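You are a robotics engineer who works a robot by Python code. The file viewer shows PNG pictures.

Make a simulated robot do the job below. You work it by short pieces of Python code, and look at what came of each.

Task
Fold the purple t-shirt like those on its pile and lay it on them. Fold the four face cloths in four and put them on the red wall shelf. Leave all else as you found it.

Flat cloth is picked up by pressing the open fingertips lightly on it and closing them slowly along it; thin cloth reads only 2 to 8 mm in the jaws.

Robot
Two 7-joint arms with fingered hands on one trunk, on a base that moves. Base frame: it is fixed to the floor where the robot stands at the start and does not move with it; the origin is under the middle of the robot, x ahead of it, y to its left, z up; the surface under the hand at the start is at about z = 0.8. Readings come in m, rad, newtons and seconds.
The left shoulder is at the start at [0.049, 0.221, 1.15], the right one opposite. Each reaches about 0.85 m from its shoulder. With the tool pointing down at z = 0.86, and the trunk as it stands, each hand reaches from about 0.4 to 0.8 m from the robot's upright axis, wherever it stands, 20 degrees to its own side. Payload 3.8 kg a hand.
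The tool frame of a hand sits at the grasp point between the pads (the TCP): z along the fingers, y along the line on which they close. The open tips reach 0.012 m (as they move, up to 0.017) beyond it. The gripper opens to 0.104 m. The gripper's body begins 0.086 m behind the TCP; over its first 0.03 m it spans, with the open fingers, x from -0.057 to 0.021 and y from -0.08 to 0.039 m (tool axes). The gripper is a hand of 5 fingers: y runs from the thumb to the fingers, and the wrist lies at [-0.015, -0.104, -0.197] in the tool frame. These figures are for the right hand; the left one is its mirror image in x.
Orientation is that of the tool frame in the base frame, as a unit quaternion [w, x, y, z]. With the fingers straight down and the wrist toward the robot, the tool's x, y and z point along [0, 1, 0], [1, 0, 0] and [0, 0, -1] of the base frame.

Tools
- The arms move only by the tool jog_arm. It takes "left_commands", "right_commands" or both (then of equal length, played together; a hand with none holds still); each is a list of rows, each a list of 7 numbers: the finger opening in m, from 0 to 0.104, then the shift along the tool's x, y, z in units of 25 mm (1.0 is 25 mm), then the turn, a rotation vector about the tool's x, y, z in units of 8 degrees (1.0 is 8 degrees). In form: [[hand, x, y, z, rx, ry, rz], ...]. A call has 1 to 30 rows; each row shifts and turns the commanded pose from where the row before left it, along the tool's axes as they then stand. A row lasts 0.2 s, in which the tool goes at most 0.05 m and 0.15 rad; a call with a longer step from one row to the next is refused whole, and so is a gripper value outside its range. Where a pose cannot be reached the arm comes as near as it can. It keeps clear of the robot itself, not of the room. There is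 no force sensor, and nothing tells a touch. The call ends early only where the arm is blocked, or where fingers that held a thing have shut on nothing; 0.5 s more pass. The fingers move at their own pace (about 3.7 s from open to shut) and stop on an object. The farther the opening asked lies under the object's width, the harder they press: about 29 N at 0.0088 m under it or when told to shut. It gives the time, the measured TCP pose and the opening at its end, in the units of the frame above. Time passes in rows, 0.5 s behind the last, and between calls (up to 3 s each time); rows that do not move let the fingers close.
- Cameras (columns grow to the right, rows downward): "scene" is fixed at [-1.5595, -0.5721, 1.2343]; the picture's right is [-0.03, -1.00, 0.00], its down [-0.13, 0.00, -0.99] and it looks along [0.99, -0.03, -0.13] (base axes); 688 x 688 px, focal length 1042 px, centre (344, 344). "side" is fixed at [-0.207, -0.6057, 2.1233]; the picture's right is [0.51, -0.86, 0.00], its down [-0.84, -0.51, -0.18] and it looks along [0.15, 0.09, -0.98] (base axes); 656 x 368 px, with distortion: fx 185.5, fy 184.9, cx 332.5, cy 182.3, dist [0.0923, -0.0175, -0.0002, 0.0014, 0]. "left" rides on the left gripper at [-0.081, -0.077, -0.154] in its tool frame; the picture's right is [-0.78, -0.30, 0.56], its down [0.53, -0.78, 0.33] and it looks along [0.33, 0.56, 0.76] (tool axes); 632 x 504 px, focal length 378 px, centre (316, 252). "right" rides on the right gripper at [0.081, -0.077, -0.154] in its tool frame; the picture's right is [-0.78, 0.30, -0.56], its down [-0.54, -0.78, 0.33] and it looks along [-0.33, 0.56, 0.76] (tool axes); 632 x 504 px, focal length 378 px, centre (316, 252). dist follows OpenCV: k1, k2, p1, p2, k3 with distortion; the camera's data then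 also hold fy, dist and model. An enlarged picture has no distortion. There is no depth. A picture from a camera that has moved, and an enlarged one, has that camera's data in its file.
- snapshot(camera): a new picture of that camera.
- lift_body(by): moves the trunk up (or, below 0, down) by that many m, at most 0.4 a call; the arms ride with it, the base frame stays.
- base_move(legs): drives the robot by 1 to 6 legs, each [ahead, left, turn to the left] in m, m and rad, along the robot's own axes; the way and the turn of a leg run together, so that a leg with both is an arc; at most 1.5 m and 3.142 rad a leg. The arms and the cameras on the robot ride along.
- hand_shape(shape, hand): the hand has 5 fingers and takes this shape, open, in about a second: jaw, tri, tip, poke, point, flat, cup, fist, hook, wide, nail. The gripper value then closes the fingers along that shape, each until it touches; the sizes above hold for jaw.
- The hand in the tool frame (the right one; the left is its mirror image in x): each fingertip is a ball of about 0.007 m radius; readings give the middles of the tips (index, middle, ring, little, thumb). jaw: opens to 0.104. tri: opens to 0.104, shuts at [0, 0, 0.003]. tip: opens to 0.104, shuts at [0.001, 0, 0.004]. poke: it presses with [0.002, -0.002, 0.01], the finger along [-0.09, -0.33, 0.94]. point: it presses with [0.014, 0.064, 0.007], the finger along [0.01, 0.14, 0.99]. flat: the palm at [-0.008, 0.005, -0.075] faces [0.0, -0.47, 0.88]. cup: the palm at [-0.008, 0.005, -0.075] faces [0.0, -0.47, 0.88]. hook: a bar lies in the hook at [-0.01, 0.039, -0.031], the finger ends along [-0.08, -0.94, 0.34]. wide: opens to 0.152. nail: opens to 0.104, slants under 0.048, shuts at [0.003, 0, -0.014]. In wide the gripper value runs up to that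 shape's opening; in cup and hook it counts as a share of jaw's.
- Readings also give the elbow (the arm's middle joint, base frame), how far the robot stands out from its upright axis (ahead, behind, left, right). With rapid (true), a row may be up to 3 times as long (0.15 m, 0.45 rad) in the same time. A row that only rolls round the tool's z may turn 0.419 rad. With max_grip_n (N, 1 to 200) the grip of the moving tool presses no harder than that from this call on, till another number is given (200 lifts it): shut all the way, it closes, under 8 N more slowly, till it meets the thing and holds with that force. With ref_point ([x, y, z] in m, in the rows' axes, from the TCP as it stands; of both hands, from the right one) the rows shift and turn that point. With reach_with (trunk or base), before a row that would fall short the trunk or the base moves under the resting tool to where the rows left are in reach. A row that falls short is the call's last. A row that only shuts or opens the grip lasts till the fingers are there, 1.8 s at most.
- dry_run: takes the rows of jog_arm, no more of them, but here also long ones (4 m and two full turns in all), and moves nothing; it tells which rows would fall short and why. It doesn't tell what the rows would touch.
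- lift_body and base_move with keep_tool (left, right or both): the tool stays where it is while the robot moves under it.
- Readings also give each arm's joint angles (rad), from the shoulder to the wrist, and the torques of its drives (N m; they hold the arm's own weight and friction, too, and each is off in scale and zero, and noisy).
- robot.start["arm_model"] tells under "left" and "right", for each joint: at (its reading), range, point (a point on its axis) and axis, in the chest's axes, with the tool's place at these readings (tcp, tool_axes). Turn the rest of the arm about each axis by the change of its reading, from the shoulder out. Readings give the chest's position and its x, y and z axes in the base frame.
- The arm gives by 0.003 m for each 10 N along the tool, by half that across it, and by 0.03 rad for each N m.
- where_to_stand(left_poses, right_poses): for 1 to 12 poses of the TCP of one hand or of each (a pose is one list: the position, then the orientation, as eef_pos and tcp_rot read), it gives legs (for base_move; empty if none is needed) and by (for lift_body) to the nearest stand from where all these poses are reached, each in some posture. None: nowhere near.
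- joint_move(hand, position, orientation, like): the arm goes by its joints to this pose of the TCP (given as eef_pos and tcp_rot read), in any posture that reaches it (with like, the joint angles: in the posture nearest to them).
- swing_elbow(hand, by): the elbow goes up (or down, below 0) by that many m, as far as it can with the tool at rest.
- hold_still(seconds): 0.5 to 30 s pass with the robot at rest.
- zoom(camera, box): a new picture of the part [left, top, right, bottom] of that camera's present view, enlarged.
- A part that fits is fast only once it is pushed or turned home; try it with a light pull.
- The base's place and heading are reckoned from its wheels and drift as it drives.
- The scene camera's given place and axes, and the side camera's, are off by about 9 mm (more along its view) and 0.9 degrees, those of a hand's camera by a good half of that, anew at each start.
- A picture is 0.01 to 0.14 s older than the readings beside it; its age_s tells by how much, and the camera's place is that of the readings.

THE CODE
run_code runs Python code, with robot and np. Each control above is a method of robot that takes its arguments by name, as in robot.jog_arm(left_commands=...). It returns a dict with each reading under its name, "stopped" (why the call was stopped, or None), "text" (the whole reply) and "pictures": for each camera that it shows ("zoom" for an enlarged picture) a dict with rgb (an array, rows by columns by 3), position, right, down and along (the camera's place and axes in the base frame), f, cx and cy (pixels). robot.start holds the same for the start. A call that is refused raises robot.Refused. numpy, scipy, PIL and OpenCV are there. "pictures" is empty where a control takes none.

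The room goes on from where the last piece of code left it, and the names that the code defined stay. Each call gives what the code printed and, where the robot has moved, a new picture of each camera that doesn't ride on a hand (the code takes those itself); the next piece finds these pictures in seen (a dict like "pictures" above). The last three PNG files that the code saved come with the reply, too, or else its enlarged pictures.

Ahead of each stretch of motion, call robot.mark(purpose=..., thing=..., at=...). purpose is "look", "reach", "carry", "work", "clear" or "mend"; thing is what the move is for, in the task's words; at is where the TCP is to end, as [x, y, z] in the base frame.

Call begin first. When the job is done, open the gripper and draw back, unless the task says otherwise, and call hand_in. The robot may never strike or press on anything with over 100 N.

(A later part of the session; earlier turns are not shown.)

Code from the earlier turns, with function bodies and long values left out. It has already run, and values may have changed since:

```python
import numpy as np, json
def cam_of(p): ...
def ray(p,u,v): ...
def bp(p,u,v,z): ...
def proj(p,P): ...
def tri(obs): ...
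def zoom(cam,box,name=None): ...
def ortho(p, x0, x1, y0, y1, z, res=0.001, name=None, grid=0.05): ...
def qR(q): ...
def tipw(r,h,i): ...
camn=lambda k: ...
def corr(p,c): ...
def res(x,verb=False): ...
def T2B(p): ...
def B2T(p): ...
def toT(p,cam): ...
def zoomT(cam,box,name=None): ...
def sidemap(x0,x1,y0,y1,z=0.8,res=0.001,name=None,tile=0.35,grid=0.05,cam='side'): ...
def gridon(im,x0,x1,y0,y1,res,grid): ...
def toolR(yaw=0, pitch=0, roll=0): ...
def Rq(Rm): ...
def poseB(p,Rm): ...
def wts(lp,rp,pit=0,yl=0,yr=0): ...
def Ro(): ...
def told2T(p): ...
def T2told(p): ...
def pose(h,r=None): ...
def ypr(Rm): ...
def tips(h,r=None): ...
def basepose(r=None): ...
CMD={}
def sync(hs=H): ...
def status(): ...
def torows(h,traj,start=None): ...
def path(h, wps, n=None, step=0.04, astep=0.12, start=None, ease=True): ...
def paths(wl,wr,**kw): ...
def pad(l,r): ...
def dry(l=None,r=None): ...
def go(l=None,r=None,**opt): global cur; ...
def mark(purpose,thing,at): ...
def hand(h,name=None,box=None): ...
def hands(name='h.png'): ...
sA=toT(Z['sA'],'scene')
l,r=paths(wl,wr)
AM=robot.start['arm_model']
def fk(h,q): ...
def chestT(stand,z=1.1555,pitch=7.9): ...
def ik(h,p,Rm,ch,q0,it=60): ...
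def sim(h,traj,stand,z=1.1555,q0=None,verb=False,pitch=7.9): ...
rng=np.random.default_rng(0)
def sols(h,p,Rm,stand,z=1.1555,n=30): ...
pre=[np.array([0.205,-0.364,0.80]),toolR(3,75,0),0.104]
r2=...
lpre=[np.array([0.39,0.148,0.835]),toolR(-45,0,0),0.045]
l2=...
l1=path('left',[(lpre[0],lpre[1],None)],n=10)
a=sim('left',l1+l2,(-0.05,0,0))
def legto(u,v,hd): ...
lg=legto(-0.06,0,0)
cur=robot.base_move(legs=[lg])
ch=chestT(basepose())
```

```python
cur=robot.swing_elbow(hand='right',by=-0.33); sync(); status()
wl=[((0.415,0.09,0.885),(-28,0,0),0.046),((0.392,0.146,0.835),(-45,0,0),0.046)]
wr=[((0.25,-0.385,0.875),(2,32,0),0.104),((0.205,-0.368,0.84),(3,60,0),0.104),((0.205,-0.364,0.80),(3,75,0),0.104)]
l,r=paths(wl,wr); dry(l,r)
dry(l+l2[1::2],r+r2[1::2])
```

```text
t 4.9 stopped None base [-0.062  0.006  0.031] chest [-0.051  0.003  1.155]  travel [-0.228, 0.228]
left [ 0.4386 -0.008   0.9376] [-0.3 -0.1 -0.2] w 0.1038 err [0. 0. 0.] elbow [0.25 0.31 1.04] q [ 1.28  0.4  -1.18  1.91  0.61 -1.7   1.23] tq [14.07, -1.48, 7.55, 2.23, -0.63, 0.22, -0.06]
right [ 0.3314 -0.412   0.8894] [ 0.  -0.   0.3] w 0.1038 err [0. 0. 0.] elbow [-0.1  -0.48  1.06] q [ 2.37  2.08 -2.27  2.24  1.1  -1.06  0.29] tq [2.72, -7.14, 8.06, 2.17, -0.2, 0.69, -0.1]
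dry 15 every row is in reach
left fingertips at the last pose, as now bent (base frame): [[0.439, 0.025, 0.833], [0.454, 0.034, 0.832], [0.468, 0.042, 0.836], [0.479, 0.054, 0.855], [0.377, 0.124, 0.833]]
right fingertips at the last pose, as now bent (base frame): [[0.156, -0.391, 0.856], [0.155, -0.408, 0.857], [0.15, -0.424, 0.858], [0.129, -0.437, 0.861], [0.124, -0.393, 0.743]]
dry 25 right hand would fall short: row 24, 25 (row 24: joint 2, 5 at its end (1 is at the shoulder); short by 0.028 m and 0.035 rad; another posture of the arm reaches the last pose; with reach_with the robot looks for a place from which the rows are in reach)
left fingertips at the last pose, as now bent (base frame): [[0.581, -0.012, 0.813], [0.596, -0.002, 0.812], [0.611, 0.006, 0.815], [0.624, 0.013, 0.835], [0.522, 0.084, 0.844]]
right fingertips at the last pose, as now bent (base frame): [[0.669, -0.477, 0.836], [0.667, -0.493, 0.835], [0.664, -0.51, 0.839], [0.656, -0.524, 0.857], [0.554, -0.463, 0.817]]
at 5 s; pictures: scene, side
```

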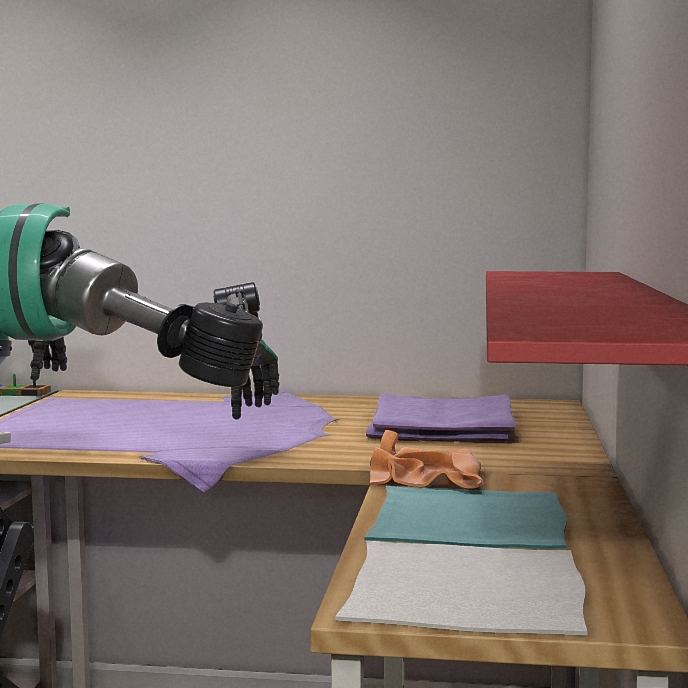

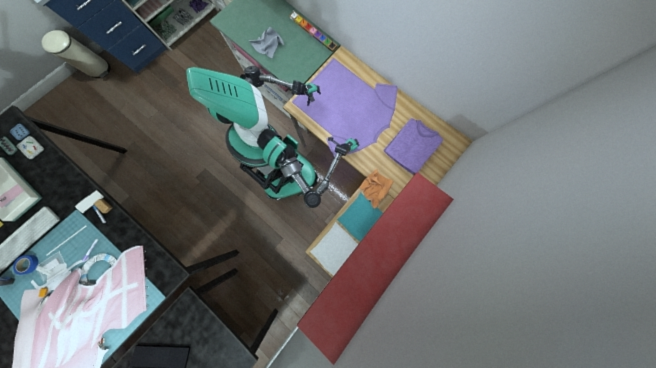

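```python
ch=chestT(basepose())
def jpath(h,q0,q1,ch,n=11):
    for s in np.linspace(0,1,n):
        t,Rr,_,pt=fk(h,q0+(q1-q0)*s); p=ch[0]+ch[1]@t; Rw=ch[1]@Rr
        print(p.round(3),(p+Rw@[0,0.06,0.01]).round(3),(p+Rw@[0,-0.06,0.01]).round(3),ypr(Rw).round(0),(ch[0]+ch[1]@pt[3]).round(2))
q0=np.array(cur['right_joint angles'])
for tgt,o,seed in [((0.19,-0.366,0.85),(3,60,0),[-0.9,0.9,0.1,2.0,1.0,1.0,-0.2]),((0.2,-0.364,0.80),(3,75,0),[-0.8,1.1,-0.3,1.8,1.2,1.4,-0.4])]:
    q1,e,pt=ik('right',np.array(tgt),toolR(*o),ch,seed,it=15); print(q1.round(2),e)
    jpath('right',q0,q1,ch)
b=sim('right',r+r2,basepose(),verb=True)
```

```text
[-1.12  0.3   0.48  2.18  0.25  0.79  0.34] 0.0421406208171749
[ 0.331 -0.409  0.891] [ 0.391 -0.409  0.881] [ 0.271 -0.409  0.881] [0. 0. 0.] [-0.1  -0.48  1.06]
[ 0.366 -0.42   0.914] [ 0.426 -0.412  0.909] [ 0.308 -0.431  0.899] [  8.   5. -12.] [-0.07 -0.5   1.12]
[ 0.41  -0.365  0.921] [ 0.467 -0.343  0.921] [ 0.358 -0.391  0.903] [ 21.   9. -18.] [-0.03 -0.51  1.15]
[ 0.435 -0.264  0.912] [ 0.484 -0.228  0.919] [ 0.395 -0.302  0.888] [ 35.  16. -18.] [ 0.02 -0.51  1.14]
[ 0.432 -0.153  0.908] [ 0.47  -0.11   0.926] [ 0.403 -0.194  0.873] [ 45.  27. -13.] [ 0.06 -0.5   1.1 ]
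[ 0.413 -0.071  0.923] [ 0.444 -0.029  0.955] [ 0.392 -0.103  0.876] [50. 41. -5.] [ 0.07 -0.48  1.04]
[ 0.401 -0.042  0.948] [ 0.429 -0.012  0.992] [ 0.383 -0.06   0.892] [50. 56.  2.] [ 0.04 -0.45  0.99]
[ 0.397 -0.076  0.957] [ 0.426 -0.061  1.008] [ 0.381 -0.078  0.898] [43. 68.  9.] [-0.03 -0.42  0.94]
[ 0.379 -0.159  0.935] [ 0.409 -0.157  0.988] [ 0.366 -0.151  0.876] [30. 73. 13.] [-0.11 -0.39  0.94]
[ 0.321 -0.265  0.896] [ 0.351 -0.268  0.949] [ 0.309 -0.257  0.837] [15. 72. 11.] [-0.2  -0.35  0.97]
[ 0.218 -0.366  0.874] [ 0.252 -0.364  0.924] [ 0.203 -0.367  0.815] [ 3. 66. -0.] [-0.27 -0.31  1.04]
[-0.87  1.11 -0.33  1.78  1.06  1.59 -0.32] 2.3723138331056018e-05
[ 0.331 -0.409  0.891] [ 0.391 -0.409  0.881] [ 0.271 -0.409  0.881] [0. 0. 0.] [-0.1  -0.48  1.06]
[ 0.349 -0.43   0.886] [ 0.409 -0.425  0.881] [ 0.29  -0.438  0.871] [ 6.  5. -6.] [-0.1  -0.49  1.11]
[ 0.372 -0.423  0.879] [ 0.431 -0.409  0.879] [ 0.317 -0.441  0.859] [ 14.  10. -10.] [-0.08 -0.5   1.14]
[ 0.394 -0.391  0.864] [ 0.45  -0.366  0.87 ] [ 0.346 -0.417  0.839] [ 23.  15. -12.] [-0.05 -0.51  1.16]
[ 0.406 -0.342  0.844] [ 0.456 -0.309  0.857] [ 0.365 -0.374  0.813] [ 31.  22. -11.] [-0.02 -0.51  1.16]
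[ 0.404 -0.29   0.825] [ 0.447 -0.254  0.848] [ 0.37  -0.322  0.785] [36. 32. -9.] [ 0.01 -0.51  1.14]
[ 0.388 -0.252  0.812] [ 0.427 -0.218  0.845] [ 0.362 -0.278  0.764] [37. 43. -5.] [ 0.01 -0.5   1.11]
[ 0.363 -0.238  0.804] [ 0.399 -0.213  0.846] [ 0.342 -0.255  0.749] [34. 54. -2.] [ 0.   -0.5   1.08]
[ 0.327 -0.255  0.798] [ 0.36  -0.24   0.847] [ 0.311 -0.262  0.74 ] [27. 63.  1.] [-0.02 -0.49  1.05]
[ 0.275 -0.301  0.794] [ 0.304 -0.295  0.847] [ 0.263 -0.301  0.734] [16. 70.  2.] [-0.07 -0.48  1.04]
[ 0.2   -0.364  0.8  ] [ 0.225 -0.363  0.855] [ 0.194 -0.364  0.739] [ 3. 75.  0.] [-0.11 -0.47  1.05]
[ 0.32 -0.41  0.89] [ 2.01  2.05 -2.03  2.29  1.12 -0.85  0.36] e0.000 d0.31 [-0.11 -0.49  1.1 ]
[ 0.31 -0.41  0.89] [ 1.86  2.11 -1.96  2.34  1.07 -0.72  0.39] e0.000 d0.30 [-0.14 -0.48  1.12]
[ 0.3  -0.4   0.89] [ 1.8   2.2  -1.97  2.4   1.   -0.59  0.4 ] e0.000 d0.28 [-0.16 -0.47  1.12]
[ 0.29 -0.4   0.88] [ 1.77  2.3  -2.02  2.45  0.9  -0.45  0.41] e0.000 d0.27 [-0.19 -0.45  1.13]
[ 0.27 -0.39  0.88] [ 1.71  2.39 -2.08  2.48  0.71 -0.26  0.5 ] e0.000 d0.26 [-0.21 -0.43  1.14]
[ 0.26 -0.39  0.88] [ 1.73  2.49 -2.2   2.48  0.51 -0.1   0.57] e0.001 d0.26 [-0.23 -0.41  1.13]
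[ 0.25 -0.38  0.87] [ 1.76  2.54 -2.32  2.46  0.59  0.06  0.34] e0.021 d0.26 [-0.24 -0.4   1.12]
[ 0.23 -0.38  0.87] [ 1.48  2.4  -2.34  2.42  1.22  0.51 -0.25] e0.000 d0.28 [-0.21 -0.43  1.18]
[ 0.22 -0.37  0.86] [ 1.12  2.11 -2.27  2.35  1.37  1.01 -0.36] e0.000 d0.30 [-0.13 -0.48  1.21]
[ 0.21 -0.37  0.85] [ 0.78  1.88 -2.11  2.26  1.43  1.38 -0.41] e0.000 d0.32 [-0.06 -0.5   1.19]
[ 0.21 -0.37  0.84] [ 0.59  1.73 -2.    2.16  1.43  1.59 -0.44] e0.000 d0.35 [-0.03 -0.51  1.16]
[ 0.2  -0.37  0.83] [ 0.52  1.62 -1.96  2.06  1.42  1.72 -0.45] e0.000 d0.37 [-0.02 -0.51  1.13]
[ 0.2  -0.37  0.82] [ 0.41  1.51 -1.86  1.96  1.41  1.81 -0.46] e0.000 d0.40 [-0.01 -0.51  1.1 ]
[ 0.2  -0.36  0.81] [ 0.26  1.43 -1.7   1.86  1.39  1.87 -0.45] e0.000 d0.42 [-0.01 -0.5   1.08]
[ 0.2  -0.36  0.8 ] [ 0.07  1.37 -1.49  1.78  1.35  1.89 -0.44] e0.000 d0.44 [-0.02 -0.5   1.06]
[ 0.24 -0.36  0.79] [ 0.11  1.34 -1.45  1.75  1.38  1.8  -0.42] e0.000 d0.44 [-0.01 -0.49  1.05]
[ 0.26 -0.36  0.79] [ 0.14  1.32 -1.42  1.73  1.4   1.75 -0.41] e0.000 d0.45 [-0.01 -0.49  1.05]
[ 0.27 -0.36  0.79] [ 0.15  1.31 -1.4   1.72  1.4   1.72 -0.4 ] e0.000 d0.45 [-0.01 -0.49  1.05]
[ 0.26 -0.36  0.81] [ 0.12  1.4  -1.41  1.84  1.41  1.74 -0.44] e0.000 d0.42 [-0.01 -0.5   1.07]
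[ 0.27 -0.36  0.83] [ 0.14  1.51 -1.39  1.98  1.48  1.66 -0.46] e0.000 d0.39 [-0.01 -0.5   1.1 ]
[ 0.3  -0.36  0.86] [ 0.19  1.62 -1.35  2.11  1.58  1.53 -0.48] e0.000 d0.36 [-0.   -0.51  1.14]
[ 0.33 -0.36  0.89] [ 0.25  1.71 -1.28  2.21  1.72  1.37 -0.51] e0.000 d0.33 [-0.01 -0.51  1.16]
[ 0.36 -0.36  0.91] [ 0.33  1.81 -1.19  2.3   1.9   1.18 -0.54] e0.000 d0.31 [-0.01 -0.51  1.2 ]
[ 0.4  -0.36  0.95] [ 0.41  1.91 -1.05  2.35  2.15  0.94 -0.6 ] e0.000 d0.29 [-0.02 -0.5   1.23]
[ 0.43 -0.36  0.97] [ 0.43  1.95 -0.85  2.34  2.48  0.7  -0.76] e0.000 d0.30 [-0.02 -0.49  1.24]
[ 0.46 -0.36  0.99] [ 0.02  2.2  -0.41  2.25  2.68  0.62 -0.59] e0.000 d0.32 [ 0.03 -0.46  1.31]
[ 0.5  -0.36  0.98] [-0.19  2.36 -0.24  2.11  2.74  0.54 -0.43] e0.000 d0.36 [ 0.08 -0.43  1.33]
[ 0.53 -0.36  0.97] [-0.38  2.45 -0.12  1.94  2.77  0.45 -0.34] e0.000 d0.40 [ 0.12 -0.4   1.33]
[ 0.57 -0.36  0.94] [-0.55  2.52 -0.03  1.76  2.76  0.35 -0.25] e0.000 d0.44 [ 0.16 -0.39  1.32]
[ 0.6  -0.36  0.92] [-0.69  2.54  0.04  1.59  2.73  0.24 -0.16] e0.013 d0.48 [ 0.19 -0.38  1.29]
[ 0.62 -0.36  0.9 ] [-0.82  2.54  0.1   1.42  2.66  0.15 -0.07] e0.029 d0.51 [ 0.2  -0.38  1.27]
[ 0.64 -0.36  0.88] [-0.95  2.54  0.18  1.26  2.45  0.07  0.14] e0.042 d0.54 [ 0.22 -0.38  1.24]
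[ 0.66 -0.36  0.86] [-1.11  2.54  0.42  1.08  1.98 -0.09  0.45] e0.008 d0.56 [ 0.23 -0.37  1.2 ]
[ 0.67 -0.36  0.84] [-1.12  2.54  0.54  0.95  2.2  -0.16  0.18] e0.081 d0.58 [ 0.23 -0.37  1.2 ]
[ 0.68 -0.36  0.83] [-1.12  2.54  0.57  0.86  2.37 -0.2  -0.  ] e0.134 d0.59 [ 0.23 -0.37  1.2 ]
at 5 s; pictures: none, as the robot has not moved
```

```python
go(l,r); status()
print(tips('left').round(4)); print(cur['left_fingertips'])
dry(l2,r2)
hl,hr=hands()
a=zoomT('scene',[130,380,300,550],'z1.png')
```

```text
t 8.4 stopped None base [-0.062  0.006  0.031] chest [-0.052  0.003  1.155]  travel [-0.228, 0.228]
left [0.3917 0.146  0.8354] [-44.8  -0.   -0.1] w 0.0459 err [-0.3  0.   0.4] elbow [0.11 0.48 1.06] q [ 1.01  1.12 -1.17  2.1   1.09 -0.87  0.19] tq [9.84, 3.28, 7.23, 2.17, -0.16, 0.76, 0.0]
right [ 0.204  -0.3644  0.8005] [ 3.1 75.1 -0. ] w 0.1038 err [-1.  -0.4  0.5] elbow [ 0.02 -0.5   1.06] q [ 0.66  1.33 -2.17  1.79  1.45  2.01 -0.47] tq [2.18, 8.69, 0.76, 1.86, -0.46, 1.03, -0.08]
[[0.4092 0.1213 0.8309]
 [0.4204 0.133  0.8319]
 [0.4333 0.1434 0.8354]
 [0.4452 0.1532 0.8475]
 [0.3691 0.1683 0.8328]]
[[-0.0052, 0.0299, 0.0045], [0.011, 0.0296, 0.0035], [0.0275, 0.0314, -0.0001], [0.0428, 0.0329, -0.0122], [-0.0001, -0.0317, 0.0026]]
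dry 20 right hand would fall short: row 18, 20 (row 18: joint 2, 5 at its end (1 is at the shoulder); short by 0.026 m and 0.035 rad; another posture of the arm reaches the last pose; with reach_with the robot looks for a place from which the rows are in reach)
left fingertips at the last pose, as now bent (base frame): [[0.566, 0.011, 0.819], [0.579, 0.021, 0.819], [0.594, 0.028, 0.823], [0.61, 0.033, 0.834], [0.537, 0.062, 0.836]]
right fingertips at the last pose, as now bent (base frame): [[0.669, -0.477, 0.836], [0.667, -0.494, 0.835], [0.664, -0.51, 0.839], [0.656, -0.524, 0.857], [0.554, -0.463, 0.817]]
at 8 s; pictures: scene, side, h.png, z1.png
```

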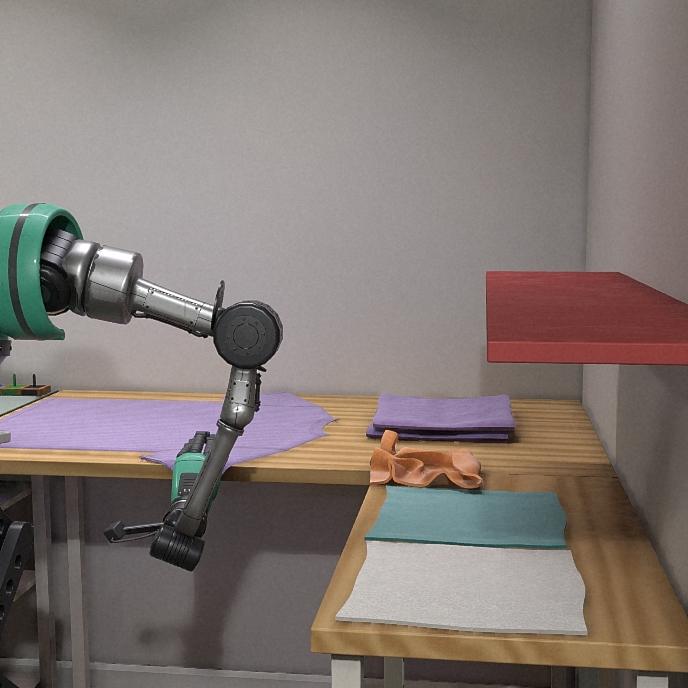

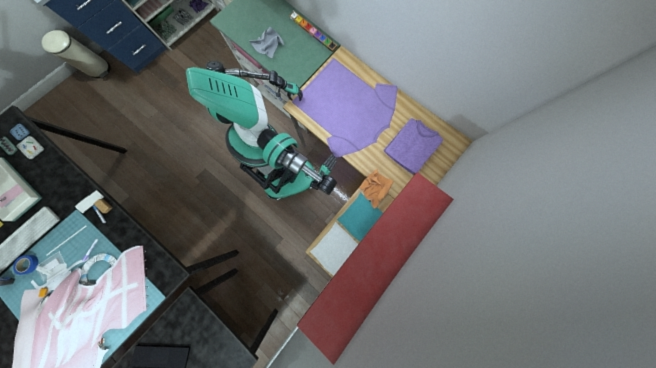

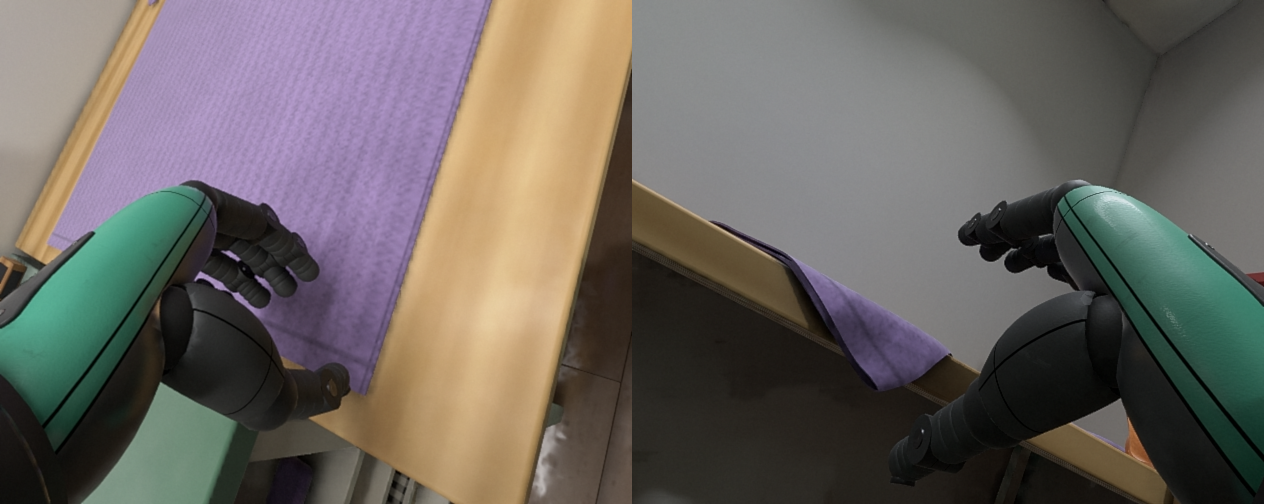

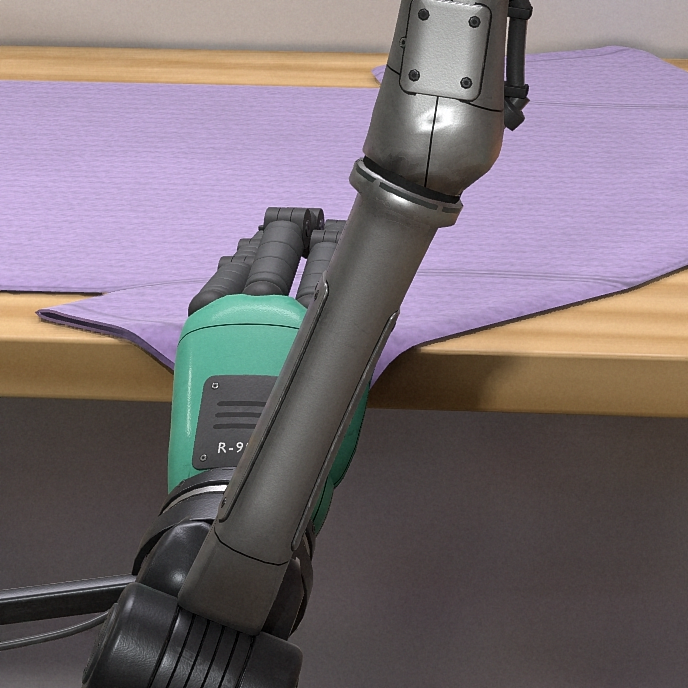

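```python
print('tip',tri([(hr,879-632,390),(sA,222,519)]))
print('cuff low',tri([(hr,710-632,222),(sA,12,407)]))
print('hem corner',bp(hl,367,394,0.801).round(4), 'side edge',bp(hl,440,160,0.80).round(4),'table corner edge',bp(hl,558,380,0.797).round(4),bp(hl,420,488,0.797).round(4))
dd=zoomT('side',[325,125,385,175],'z1.png')
ch=chestT(basepose()); q0=np.array(cur['right_joint angles'])
p,Rm=pose('right')
for seed in ([-0.88,0.3,0.3,1.79,0.2,1.14,0.25],[-0.9,0.7,0.0,1.8,0.7,1.3,-0.1]):
    q1,e,pt=ik('right',p,Rm,ch,seed,it=15); print(q1.round(2),e)
    jpath('right',q0,q1,ch,7)
```

```text
tip (array([ 0.24455932, -0.36376222,  0.76101374]), [array([-0.2,  2.2]), array([-0.9, -2.3])])
cuff low (array([ 0.29943389, -0.23100118,  0.80402625]), [array([0.3, 0.3]), array([-0.6, -0.3])])
hem corner [0.3722 0.1724 0.801 ] side edge [0.374 0.035 0.8  ] table corner edge [0.2946 0.1344 0.797 ] [0.3352 0.2004 0.797 ]
[-0.88  0.31  0.3   1.78  0.21  1.13  0.28] 1.5984110775486818e-05
[ 0.203 -0.362  0.801] [ 0.228 -0.36   0.856] [ 0.198 -0.362  0.74 ] [ 3. 75. -0.] [ 0.02 -0.49  1.06]
[ 0.233 -0.245  0.81 ] [ 0.254 -0.254  0.867] [ 0.232 -0.23   0.751] [18. 84. 14.] [ 0.02 -0.47  1.01]
[ 0.249 -0.169  0.841] [ 0.265 -0.186  0.897] [ 0.252 -0.142  0.786] [30. 95. 22.] [-0.   -0.44  0.97]
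[ 0.265 -0.146  0.869] [ 0.274 -0.168  0.925] [ 0.272 -0.115  0.817] [ 33. 103.  23.] [-0.05 -0.41  0.94]
[ 0.276 -0.175  0.871] [ 0.283 -0.194  0.928] [ 0.287 -0.148  0.817] [ 27. 102.  19.] [-0.11 -0.38  0.93]
[ 0.265 -0.25   0.842] [ 0.276 -0.26   0.901] [ 0.273 -0.235  0.784] [16. 92. 12.] [-0.17 -0.35  0.94]
[ 0.204 -0.364  0.8  ] [ 0.229 -0.363  0.856] [ 0.198 -0.365  0.74 ] [ 3. 75. -0.] [-0.23 -0.31  0.98]
[-0.96  0.73  0.03  1.78  0.7   1.3  -0.09] 2.853440071760349e-05
[ 0.203 -0.362  0.801] [ 0.228 -0.36   0.856] [ 0.198 -0.362  0.74 ] [ 3. 75. -0.] [ 0.02 -0.49  1.06]
[ 0.221 -0.29   0.796] [ 0.245 -0.295  0.852] [ 0.217 -0.281  0.736] [11. 78.  9.] [ 0.01 -0.48  1.03]
[ 0.232 -0.241  0.801] [ 0.254 -0.251  0.857] [ 0.229 -0.225  0.742] [15. 82. 15.] [-0.01 -0.47  1.  ]
[ 0.24  -0.223  0.808] [ 0.259 -0.236  0.864] [ 0.239 -0.204  0.751] [16. 85. 18.] [-0.05 -0.45  0.98]
[ 0.243 -0.24   0.81 ] [ 0.261 -0.253  0.867] [ 0.244 -0.222  0.752] [14. 85. 16.] [-0.09 -0.44  0.98]
[ 0.233 -0.289  0.805] [ 0.253 -0.296  0.862] [ 0.233 -0.278  0.745] [ 9. 82. 10.] [-0.14 -0.42  0.99]
[ 0.204 -0.364  0.8  ] [ 0.229 -0.363  0.856] [ 0.198 -0.365  0.74 ] [ 3. 75. -0.] [-0.19 -0.41  1.03]
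at 8 s; pictures: z1.png
```

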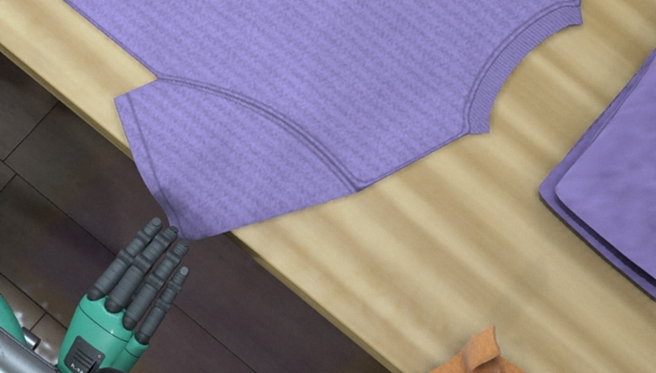

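```python
def dryq(l=None,r=None):
    l,r=pad(l,r); n=len(l or r); idx=list(range(n)) if n<=30 else [int(round(a)) for a in np.linspace(0,n-1,30)]
    kw={}
    if l: kw['left_commands']=torows('left',[l[i] for i in idx])
    if r: kw['right_commands']=torows('right',[r[i] for i in idx])
    t=robot.dry_run(**kw)['text']; return ' | '.join(x[:170] for x in t.split('\n') if 'fingertips at' not in x)
for ps in [(60,35,20,10),(40,10,0,0),(30,0,-10,0),(65,55,40,30),(45,25,20,20)]:
  for yw in (0,20,-20,35):
    r2=path('right',[((0.27,-0.36,0.79),(3,72,0),None),((0.256,-0.36,0.805),None,None),((0.35,-0.36,0.90),(yw*.6,ps[0],0),None),((0.47,-0.36,0.985),(yw,ps[1],0),None),((0.59,-0.36,0.925),(yw,ps[2],0),None),((0.685,-0.36,0.83),(yw,ps[3],0),None)],n=24)
    print(ps,yw,dryq(None,r2))
```

```text
(60, 35, 20, 10) 0 every row is in reach
(60, 35, 20, 10) 20 right hand would fall short: row 22, 23, 24 (row 22: joint 1, 2 at its end (1 is at the shoulder); short by 0.015 m and 0.017 rad; the last pose is in reach with the trun
(60, 35, 20, 10) -20 right hand would fall short: row 13, 14, 15, 16, 17, 18, 19, 20, 21, 22, 23 (row 13: joint 5 at its end (1 is at the shoulder); short by 0.029 m and 0.105 rad; another po
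(60, 35, 20, 10) 35 right hand would fall short: row 22, 23, 24 (row 22: the arm is stretched; short by 0.004 m and 0.0 rad; the last pose is in reach with the trunk moved by -0.2 m; with re
(40, 10, 0, 0) 0 every row is in reach
(40, 10, 0, 0) 20 right hand would fall short: row 21, 22, 23, 24 (row 21: joint 1, 2, 5 at its end (1 is at the shoulder); short by 0.011 m and 0.0 rad; the last pose is in reach with the
(40, 10, 0, 0) -20 right hand would fall short: row 12, 13, 14, 15, 16, 17, 18, 19, 20, 22, 24 (row 12: joint 4, 5 at its end (1 is at the shoulder); short by 0.034 m and 0.122 rad; another
(40, 10, 0, 0) 35 right hand would fall short: row 21, 22, 23, 24 (row 21: joint 1, 2 at its end (1 is at the shoulder); short by 0.029 m and 0.0 rad; the last pose is in reach with the tr
(30, 0, -10, 0) 0 every row is in reach
(30, 0, -10, 0) 20 right hand would fall short: row 21, 22, 23, 24 (row 21: joint 1, 2 at its end (1 is at the shoulder); short by 0.024 m and 0.035 rad; the last pose is in reach with the 
(30, 0, -10, 0) -20 right hand would fall short: row 11, 12, 13, 14, 15, 17, 18, 19, 21 (row 11: joint 4 at its end (1 is at the shoulder); short by 0.024 m and 0.122 rad; another posture of
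(30, 0, -10, 0) 35 right hand would fall short: row 20, 21, 22, 23, 24 (row 20: joint 1, 2 at its end (1 is at the shoulder); short by 0.015 m and 0.017 rad; the last pose is in reach with 
(65, 55, 40, 30) 0 every row is in reach
(65, 55, 40, 30) 20 every row is in reach
(65, 55, 40, 30) -20 right hand would fall short: row 17, 18, 19, 20 (row 17: joint 5 at its end (1 is at the shoulder); short by 0.011 m and 0.017 rad; another posture of the arm reaches the
(65, 55, 40, 30) 35 right hand would fall short: row 23, 24 (row 23: the arm is stretched; short by 0.01 m and 0.017 rad; the last pose is in reach with the trunk moved by -0.15 m; with reac
(45, 25, 20, 20) 0 every row is in reach
(45, 25, 20, 20) 20 every row is in reach
(45, 25, 20, 20) -20 right hand would fall short: row 12, 13, 14, 15, 16, 17, 18, 19, 20, 22 (row 12: joint 4, 5 at its end (1 is at the shoulder); short by 0.02 m and 0.052 rad; another post
(45, 25, 20, 20) 35 right hand would fall short: row 21, 22, 23, 24 (row 21: joint 1, 2 at its end (1 is at the shoulder); short by 0.017 m and 0.0 rad; the last pose is in reach with the tr
at 8 s; pictures: scene, side
```

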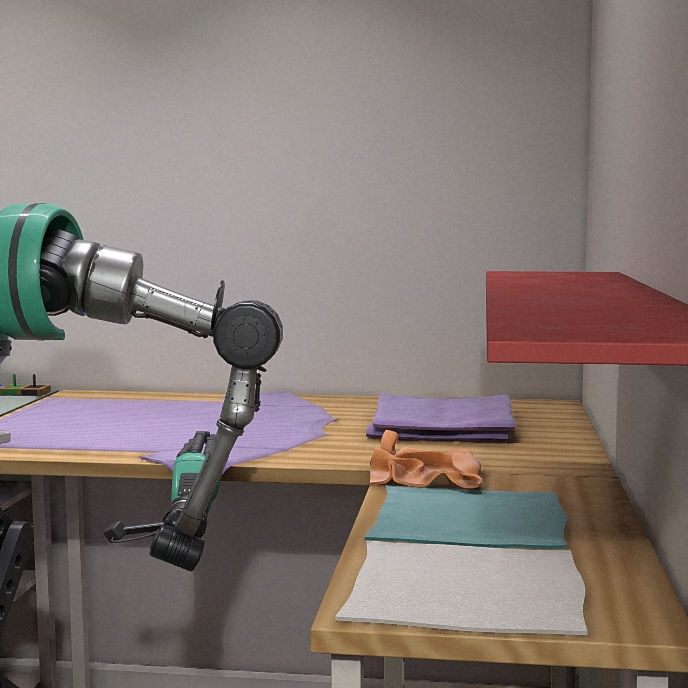

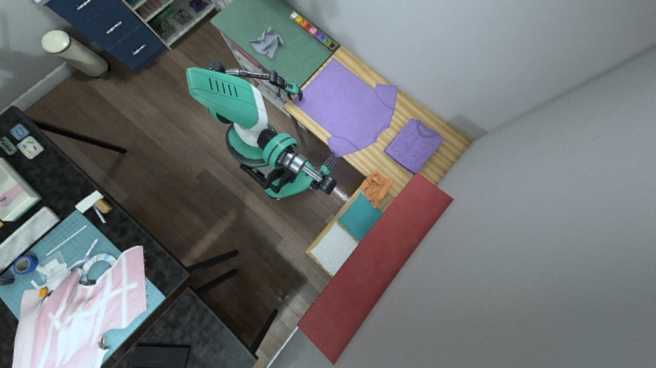

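```python
wl=[((0.3994,0.1446,0.825),(-45,1.3,0),None),((0.3994,0.1446,0.8125),(-45,1.3,0),None)]
wr=[((0.24,-0.358,0.793),(1,73,0),None),((0.273,-0.355,0.792),(0,72,0),None)]
l,r=path('left',wl,n=6),path('right',wr,n=6)
go(l,r); status()
hl,hr=hands()
a=hand('left','z1.png',[230,220,430,440])
```

```text
t 10.1 stopped None base [-0.062  0.006  0.031] chest [-0.052  0.003  1.155]  travel [-0.228, 0.228]
left [0.4    0.144  0.8167] [-44.8   1.5   0.2] w 0.0465 err [ 0.6 -0.6  4.2] elbow [0.11 0.47 1.05] q [ 0.98  1.1  -1.18  2.06  1.05 -0.81  0.18] tq [7.33, 3.22, 4.26, 1.66, -0.06, 0.13, -0.02]
right [ 0.272  -0.3552  0.7925] [ 0.2 72.   0. ] w 0.1038 err [-1.  -0.2  0.5] elbow [ 0.03 -0.49  1.06] q [ 0.69  1.32 -2.01  1.82  1.57  1.81 -0.48] tq [3.12, 8.58, 2.52, 1.78, -0.49, 1.03, -0.02]
at 10 s; pictures: scene, side, h.png, z1.png
```

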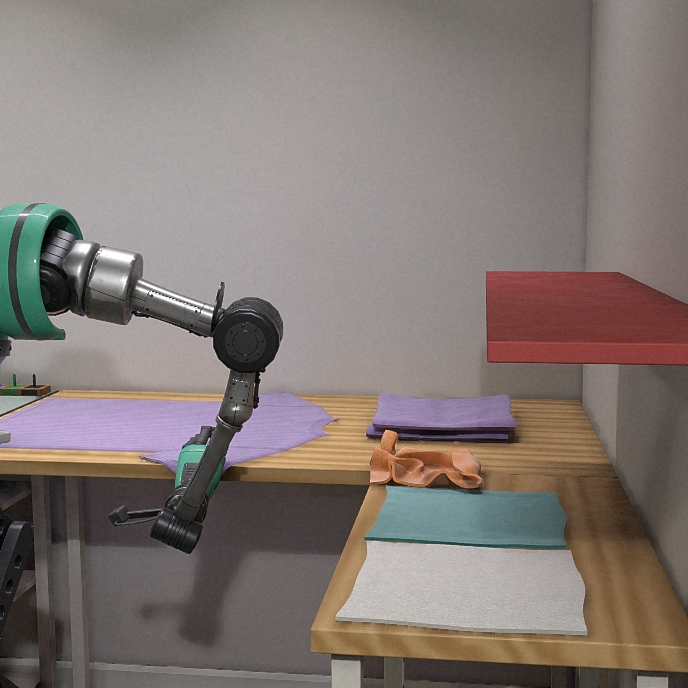

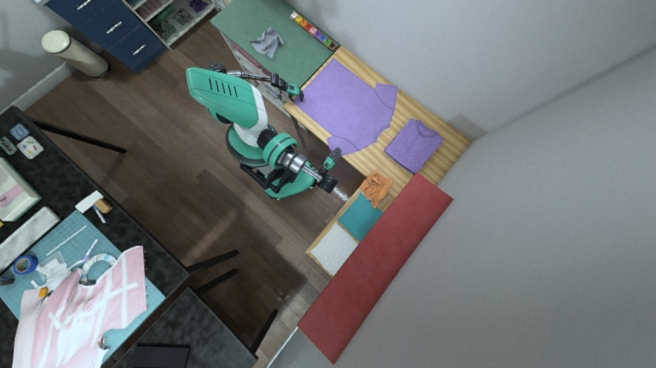

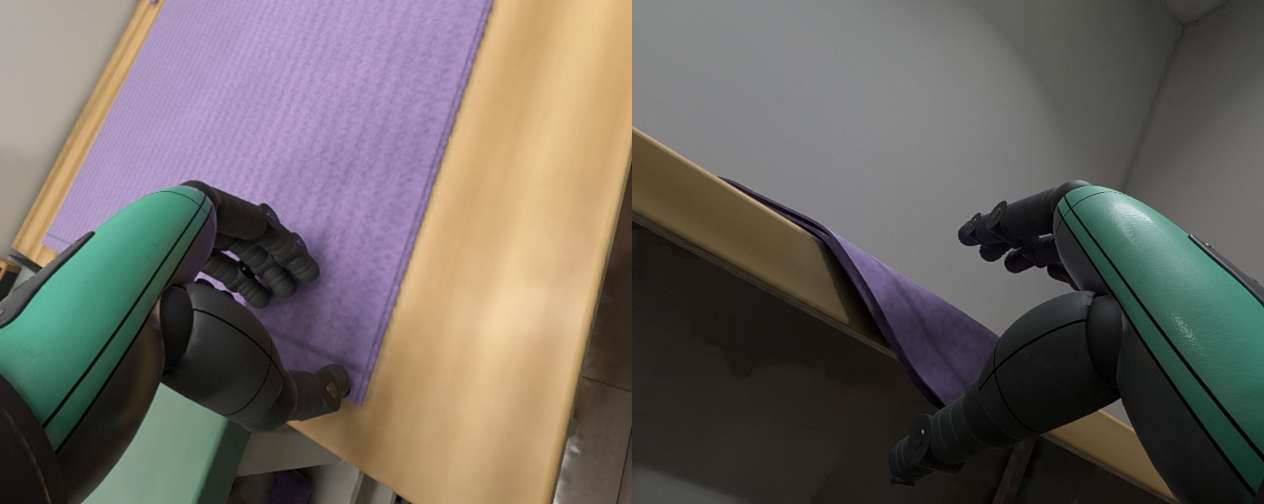

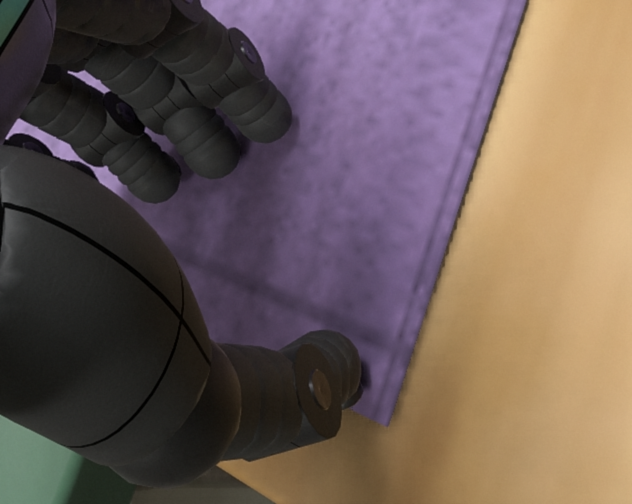

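```python
def pinch(h,keep=1,z=None,dw=0.005,wend=0.006,tail=3,start=None,dz=0.0):
    # close along the cloth; keep=+1: fingers stay, thumb travels; -1: thumb stays; 0: both
    p,Rm,w0=start or CMD[h]; p=p.copy()
    if z is not None: p[2]=z
    y=Rm[:,1].copy(); y[2]=0; y/=np.linalg.norm(y); out=[]; w=w0
    while w>wend+1e-6:
        w=max(w-dw,wend); out.append((p+keep*y*(w0-w)/2+[0,0,dz*(w0-w)/(w0-wend)],Rm,w if w>=0.013 else 0.0))
    return out+[(out[-1][0],Rm,0.0)]*tail
l=pinch('left',1,z=0.8145)
r=path('right',[((0.268,-0.355,0.795),None,0.0),((0.254,-0.355,0.804),None,0.0)],n=17); r+= [r[-1]]*3
l=[(np.r_[CMD['left'][0][:2],0.8145],CMD['left'][1],0.046)]*(len(r)-len(l))+l
go(l,r); status()
hl,hr=hands()
a=hand('left','z1.png',[230,220,430,440])
```

```text
t 14.6 stopped None base [-0.062  0.006  0.031] chest [-0.052  0.003  1.155]  travel [-0.228, 0.228]
left [0.4138 0.1303 0.8169] [-44.8   1.6   0.1] w 0.0043 err [ 0.2 -0.1  2.4] elbow [0.13 0.46 1.04] q [ 1.    1.03 -1.18  2.01  1.04 -0.84  0.18] tq [8.35, 3.41, 5.05, 2.02, 0.23, 0.24, -0.12]
right [ 0.2536 -0.3548  0.804 ] [ 0.2 72.   0. ] w 0.0 err [-0.4  0.2  0. ] elbow [ 0.02 -0.5   1.07] q [ 0.66  1.36 -2.02  1.87  1.53  1.83 -0.5 ] tq [2.18, 8.46, 2.1, 1.73, -0.47, 0.98, -0.03]
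at 15 s; pictures: scene, side, h.png, z1.png
```

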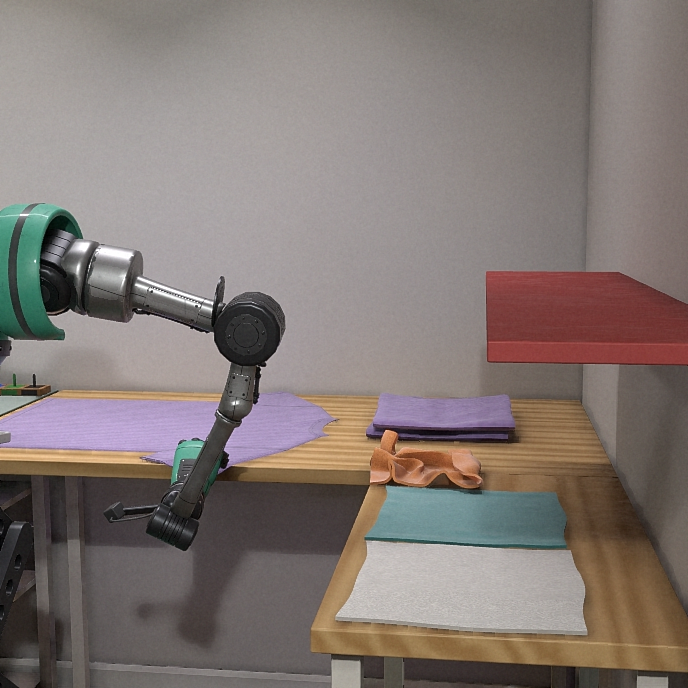

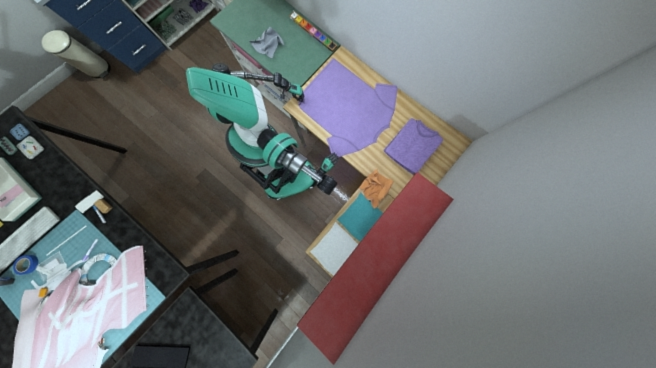

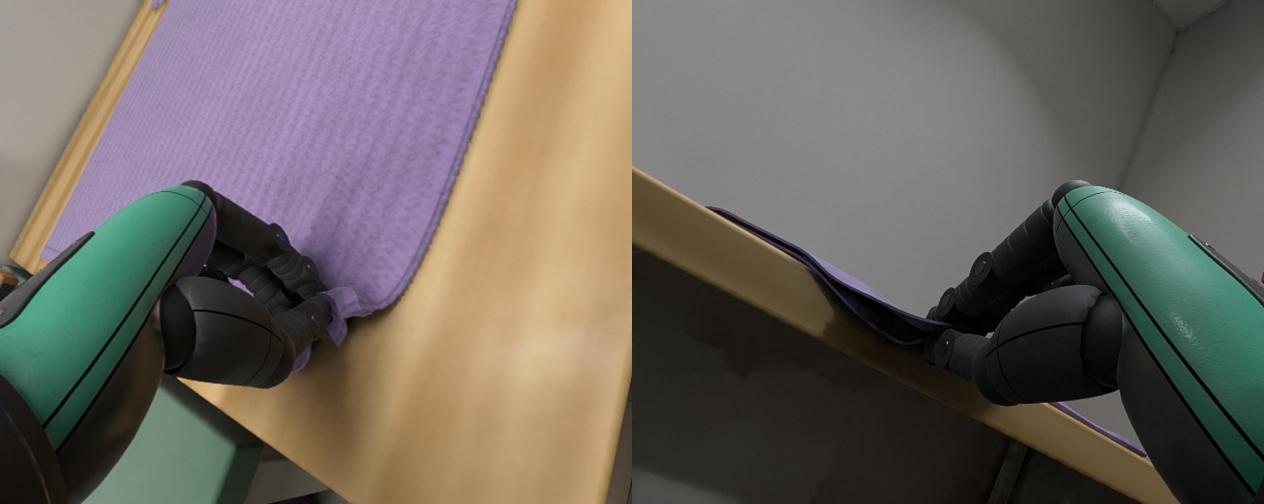

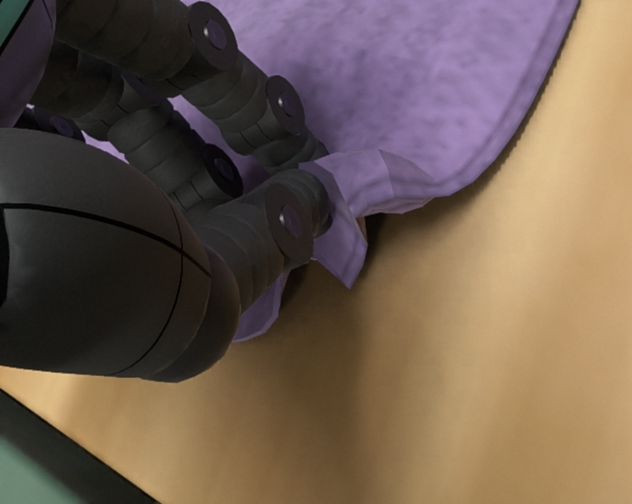

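```python
mark('work','purple t-shirt',(0.68,-0.36,0.83))
wl=[((0.432,0.1304,0.845),(-45,0,0),None),((0.48,0.1304,0.872),(-45,-4,0),None),((0.505,0.1304,0.868),(-45,-8,0),None)]
wr=[((0.345,-0.357,0.895),(0,60,0),None),((0.465,-0.36,0.99),(0,35,0),None),((0.535,-0.36,0.975),(0,26,0),None)]
l,r=path('left',wl,n=14),path('right',wr,n=14)
go(l,r); status()
hl,hr=hands()
a=zoomT('scene',[0,280,360,520],'z1.png'); a=zoomT('side',[280,50,410,170],'z2.png')
```

```text
t 18.9 stopped None base [-0.062  0.006  0.031] chest [-0.052  0.003  1.156]  travel [-0.228, 0.228]
left [0.5047 0.1305 0.8678] [-45.   -8.1   0. ] w 0.0 err [-0.3  0.1 -0.2] elbow [0.2  0.4  1.06] q [ 1.25  0.73 -1.16  1.57  1.25 -1.16 -0.03] tq [14.38, 1.99, 7.74, 2.41, -0.07, 0.71, -0.01]
right [ 0.5346 -0.36    0.9741] [ 0.3 26.   0. ] w 0.0 err [-0.4 -0.  -0.9] elbow [ 0.12 -0.41  1.33] q [-0.35  2.43 -0.1   1.94  2.85  0.39 -0.45] tq [12.28, 6.58, 5.12, -4.67, -0.16, 1.1, -0.11]
at 19 s; pictures: scene, side, h.png, z1.png, z2.png
```

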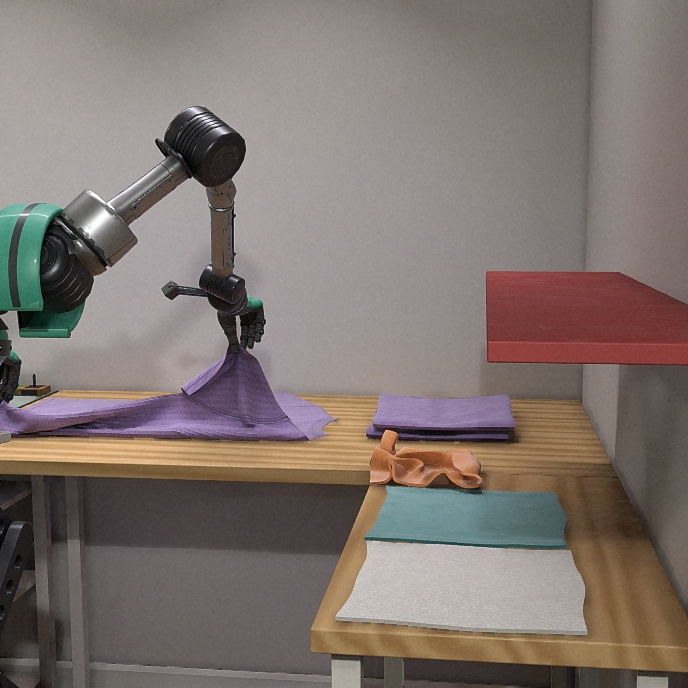

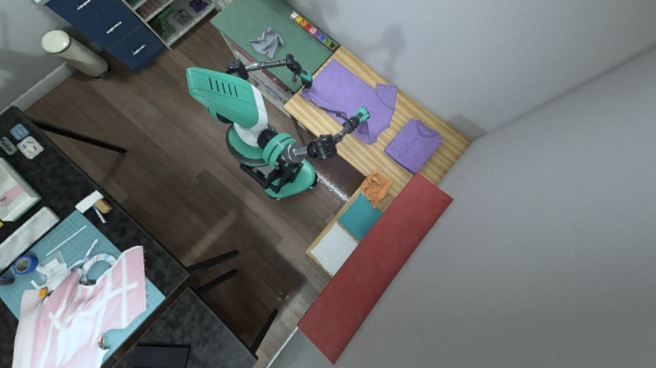

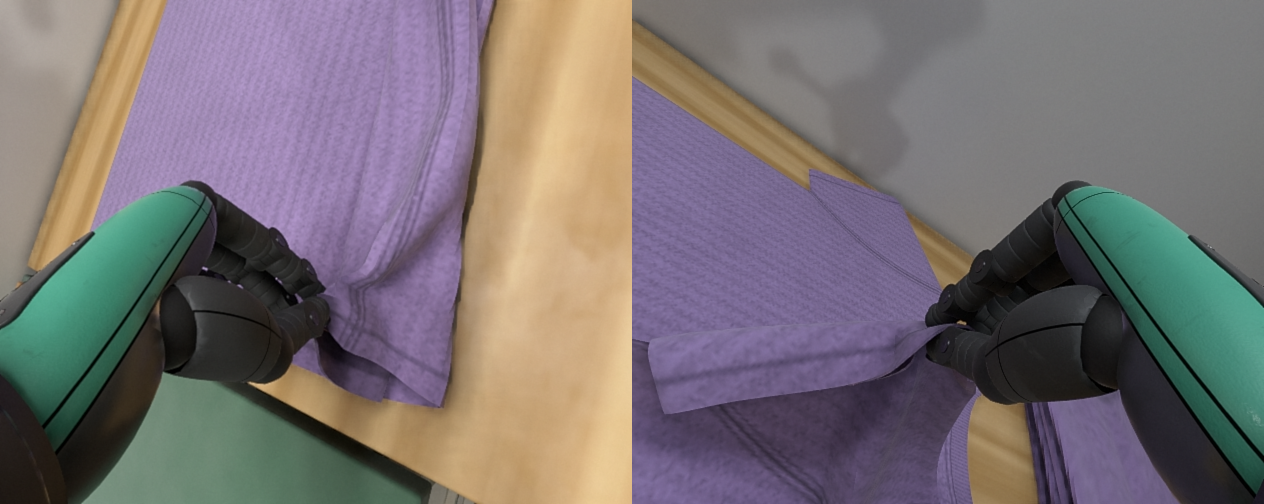

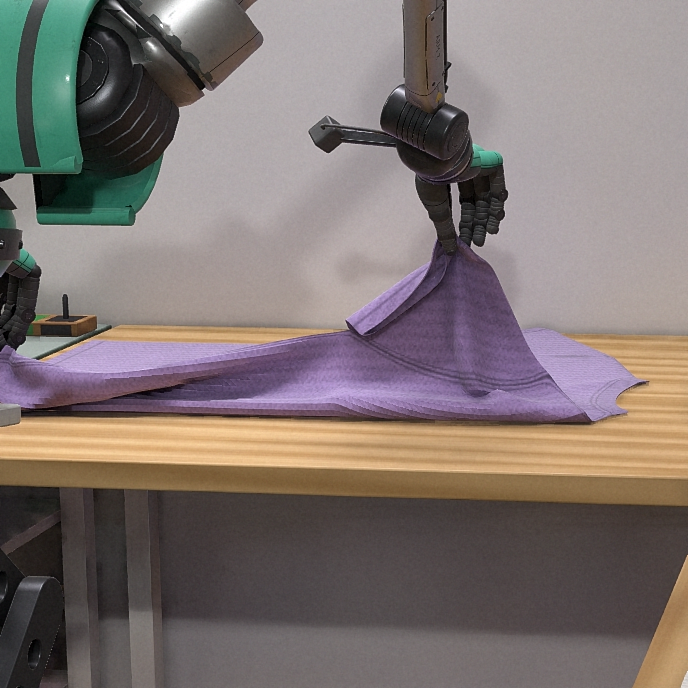

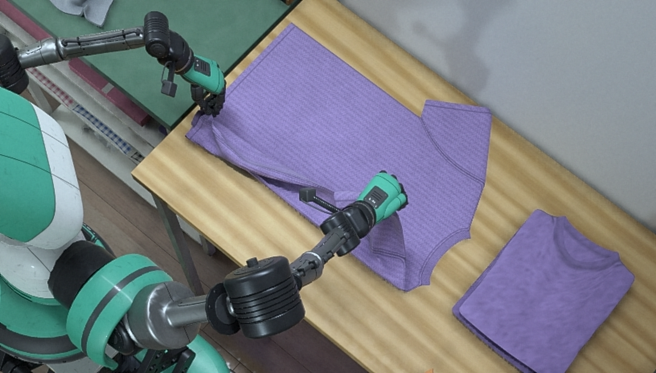

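```python
print(bp(hl,443,407,0.81).round(3),bp(hl,465,200,0.81).round(3),bp(hl,385,402,0.806).round(3))
wl=[((0.55,0.152,0.862),(-45,-8,0),None),((0.585,0.164,0.828),(-45,-8,0),None)]
wr=[((0.61,-0.36,0.92),(0,18,0),None),((0.682,-0.36,0.828),(0,10,0),None)]
l,r=path('left',wl,n=9),path('right',wr,n=9)
t=dryq(l,r); print(t)
if 'every row' in t:
    go(l,r); status()
    hl,hr=hands()
    _=sidemap(0.25,1.02,-0.62,0.25,res=0.001,name='o1.png',tile=0.45)
```

```text
[0.45  0.157 0.81 ] [0.467 0.042 0.81 ] [0.482 0.168 0.806]
right hand would fall short: row 6, 8 (row 6: joint 2, 5 at its end (1 is at the shoulder); short by 0.01 m and 0.017 rad; another posture of the arm reaches the last pos
at 19 s; pictures: scene, side
```

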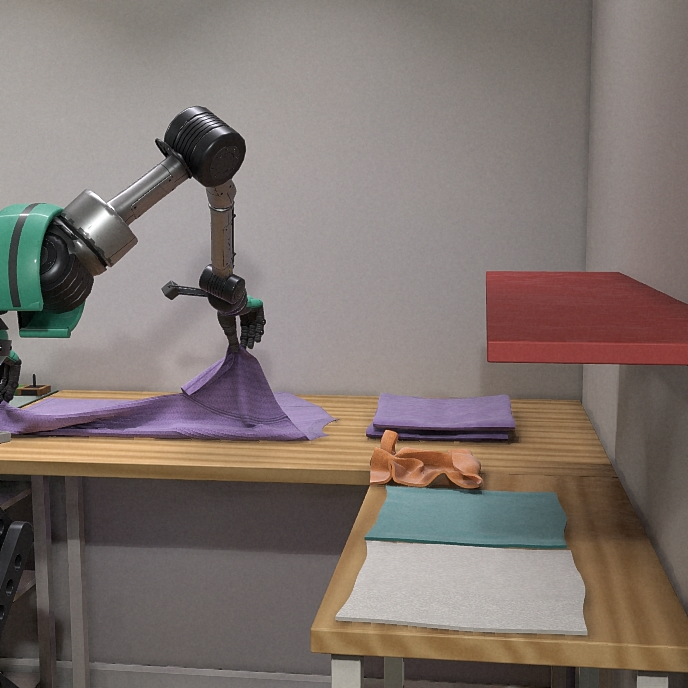

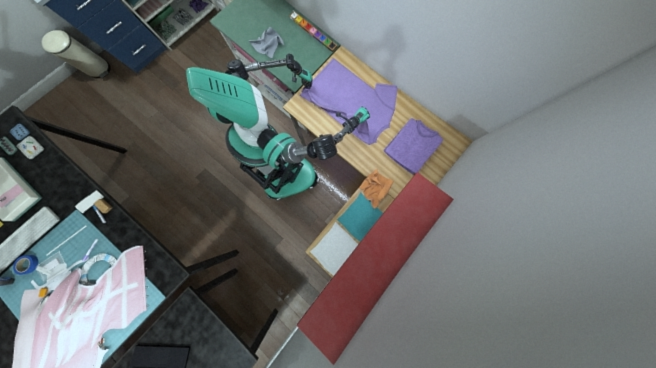

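```python
ok=None
for o1,o2 in [((0,25,0),(0,22,0)),((5,25,0),(8,25,0)),((0,30,0),(0,32,0)),((0,20,8),(0,15,12)),((10,30,0),(15,32,0)),((0,20,-8),(0,15,-12))]:
    wr=[((0.61,-0.36,0.92),o1,None),((0.682,-0.36,0.828),o2,None)]
    r=path('right',wr,n=9); t=dryq(l,r); print(o1,o2,t)
    if 'every row' in t and ok is None: ok=r
if ok:
    go(l,ok); status()
    hl,hr=hands()
    _=sidemap(0.25,1.02,-0.62,0.25,res=0.001,name='o1.png',tile=0.45)
```

```text
(0, 25, 0) (0, 22, 0) right hand would fall short: row 8, 9 (row 8: joint 1, 2 at its end (1 is at the shoulder); short by 0.008 m and 0.0 rad; another posture of the arm reaches the last pose
(5, 25, 0) (8, 25, 0) right hand would fall short: row 8, 9 (row 8: joint 1, 2 at its end (1 is at the shoulder); short by 0.012 m and 0.0 rad; another posture of the arm reaches the last pose
(0, 30, 0) (0, 32, 0) right hand would fall short: row 8, 9 (row 8: joint 1, 2 at its end (1 is at the shoulder); short by 0.012 m and 0.0 rad; another posture of the arm reaches the last pose
(0, 20, 8) (0, 15, 12) right hand would fall short: row 7, 8, 9 (row 7: joint 1 at its end (1 is at the shoulder); short by 0.015 m and 0.017 rad; another posture of the arm reaches the last po
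(10, 30, 0) (15, 32, 0) right hand would fall short: row 8, 9 (row 8: joint 1, 2 at its end (1 is at the shoulder); short by 0.022 m and 0.017 rad; another posture of the arm reaches the last po
(0, 20, -8) (0, 15, -12) right hand would fall short: row 3, 4, 6, 8 (row 3: joint 2, 5 at its end (1 is at the shoulder); short by 0.009 m and 0.035 rad; another posture of the arm reaches the l
at 19 s; pictures: scene, side
```

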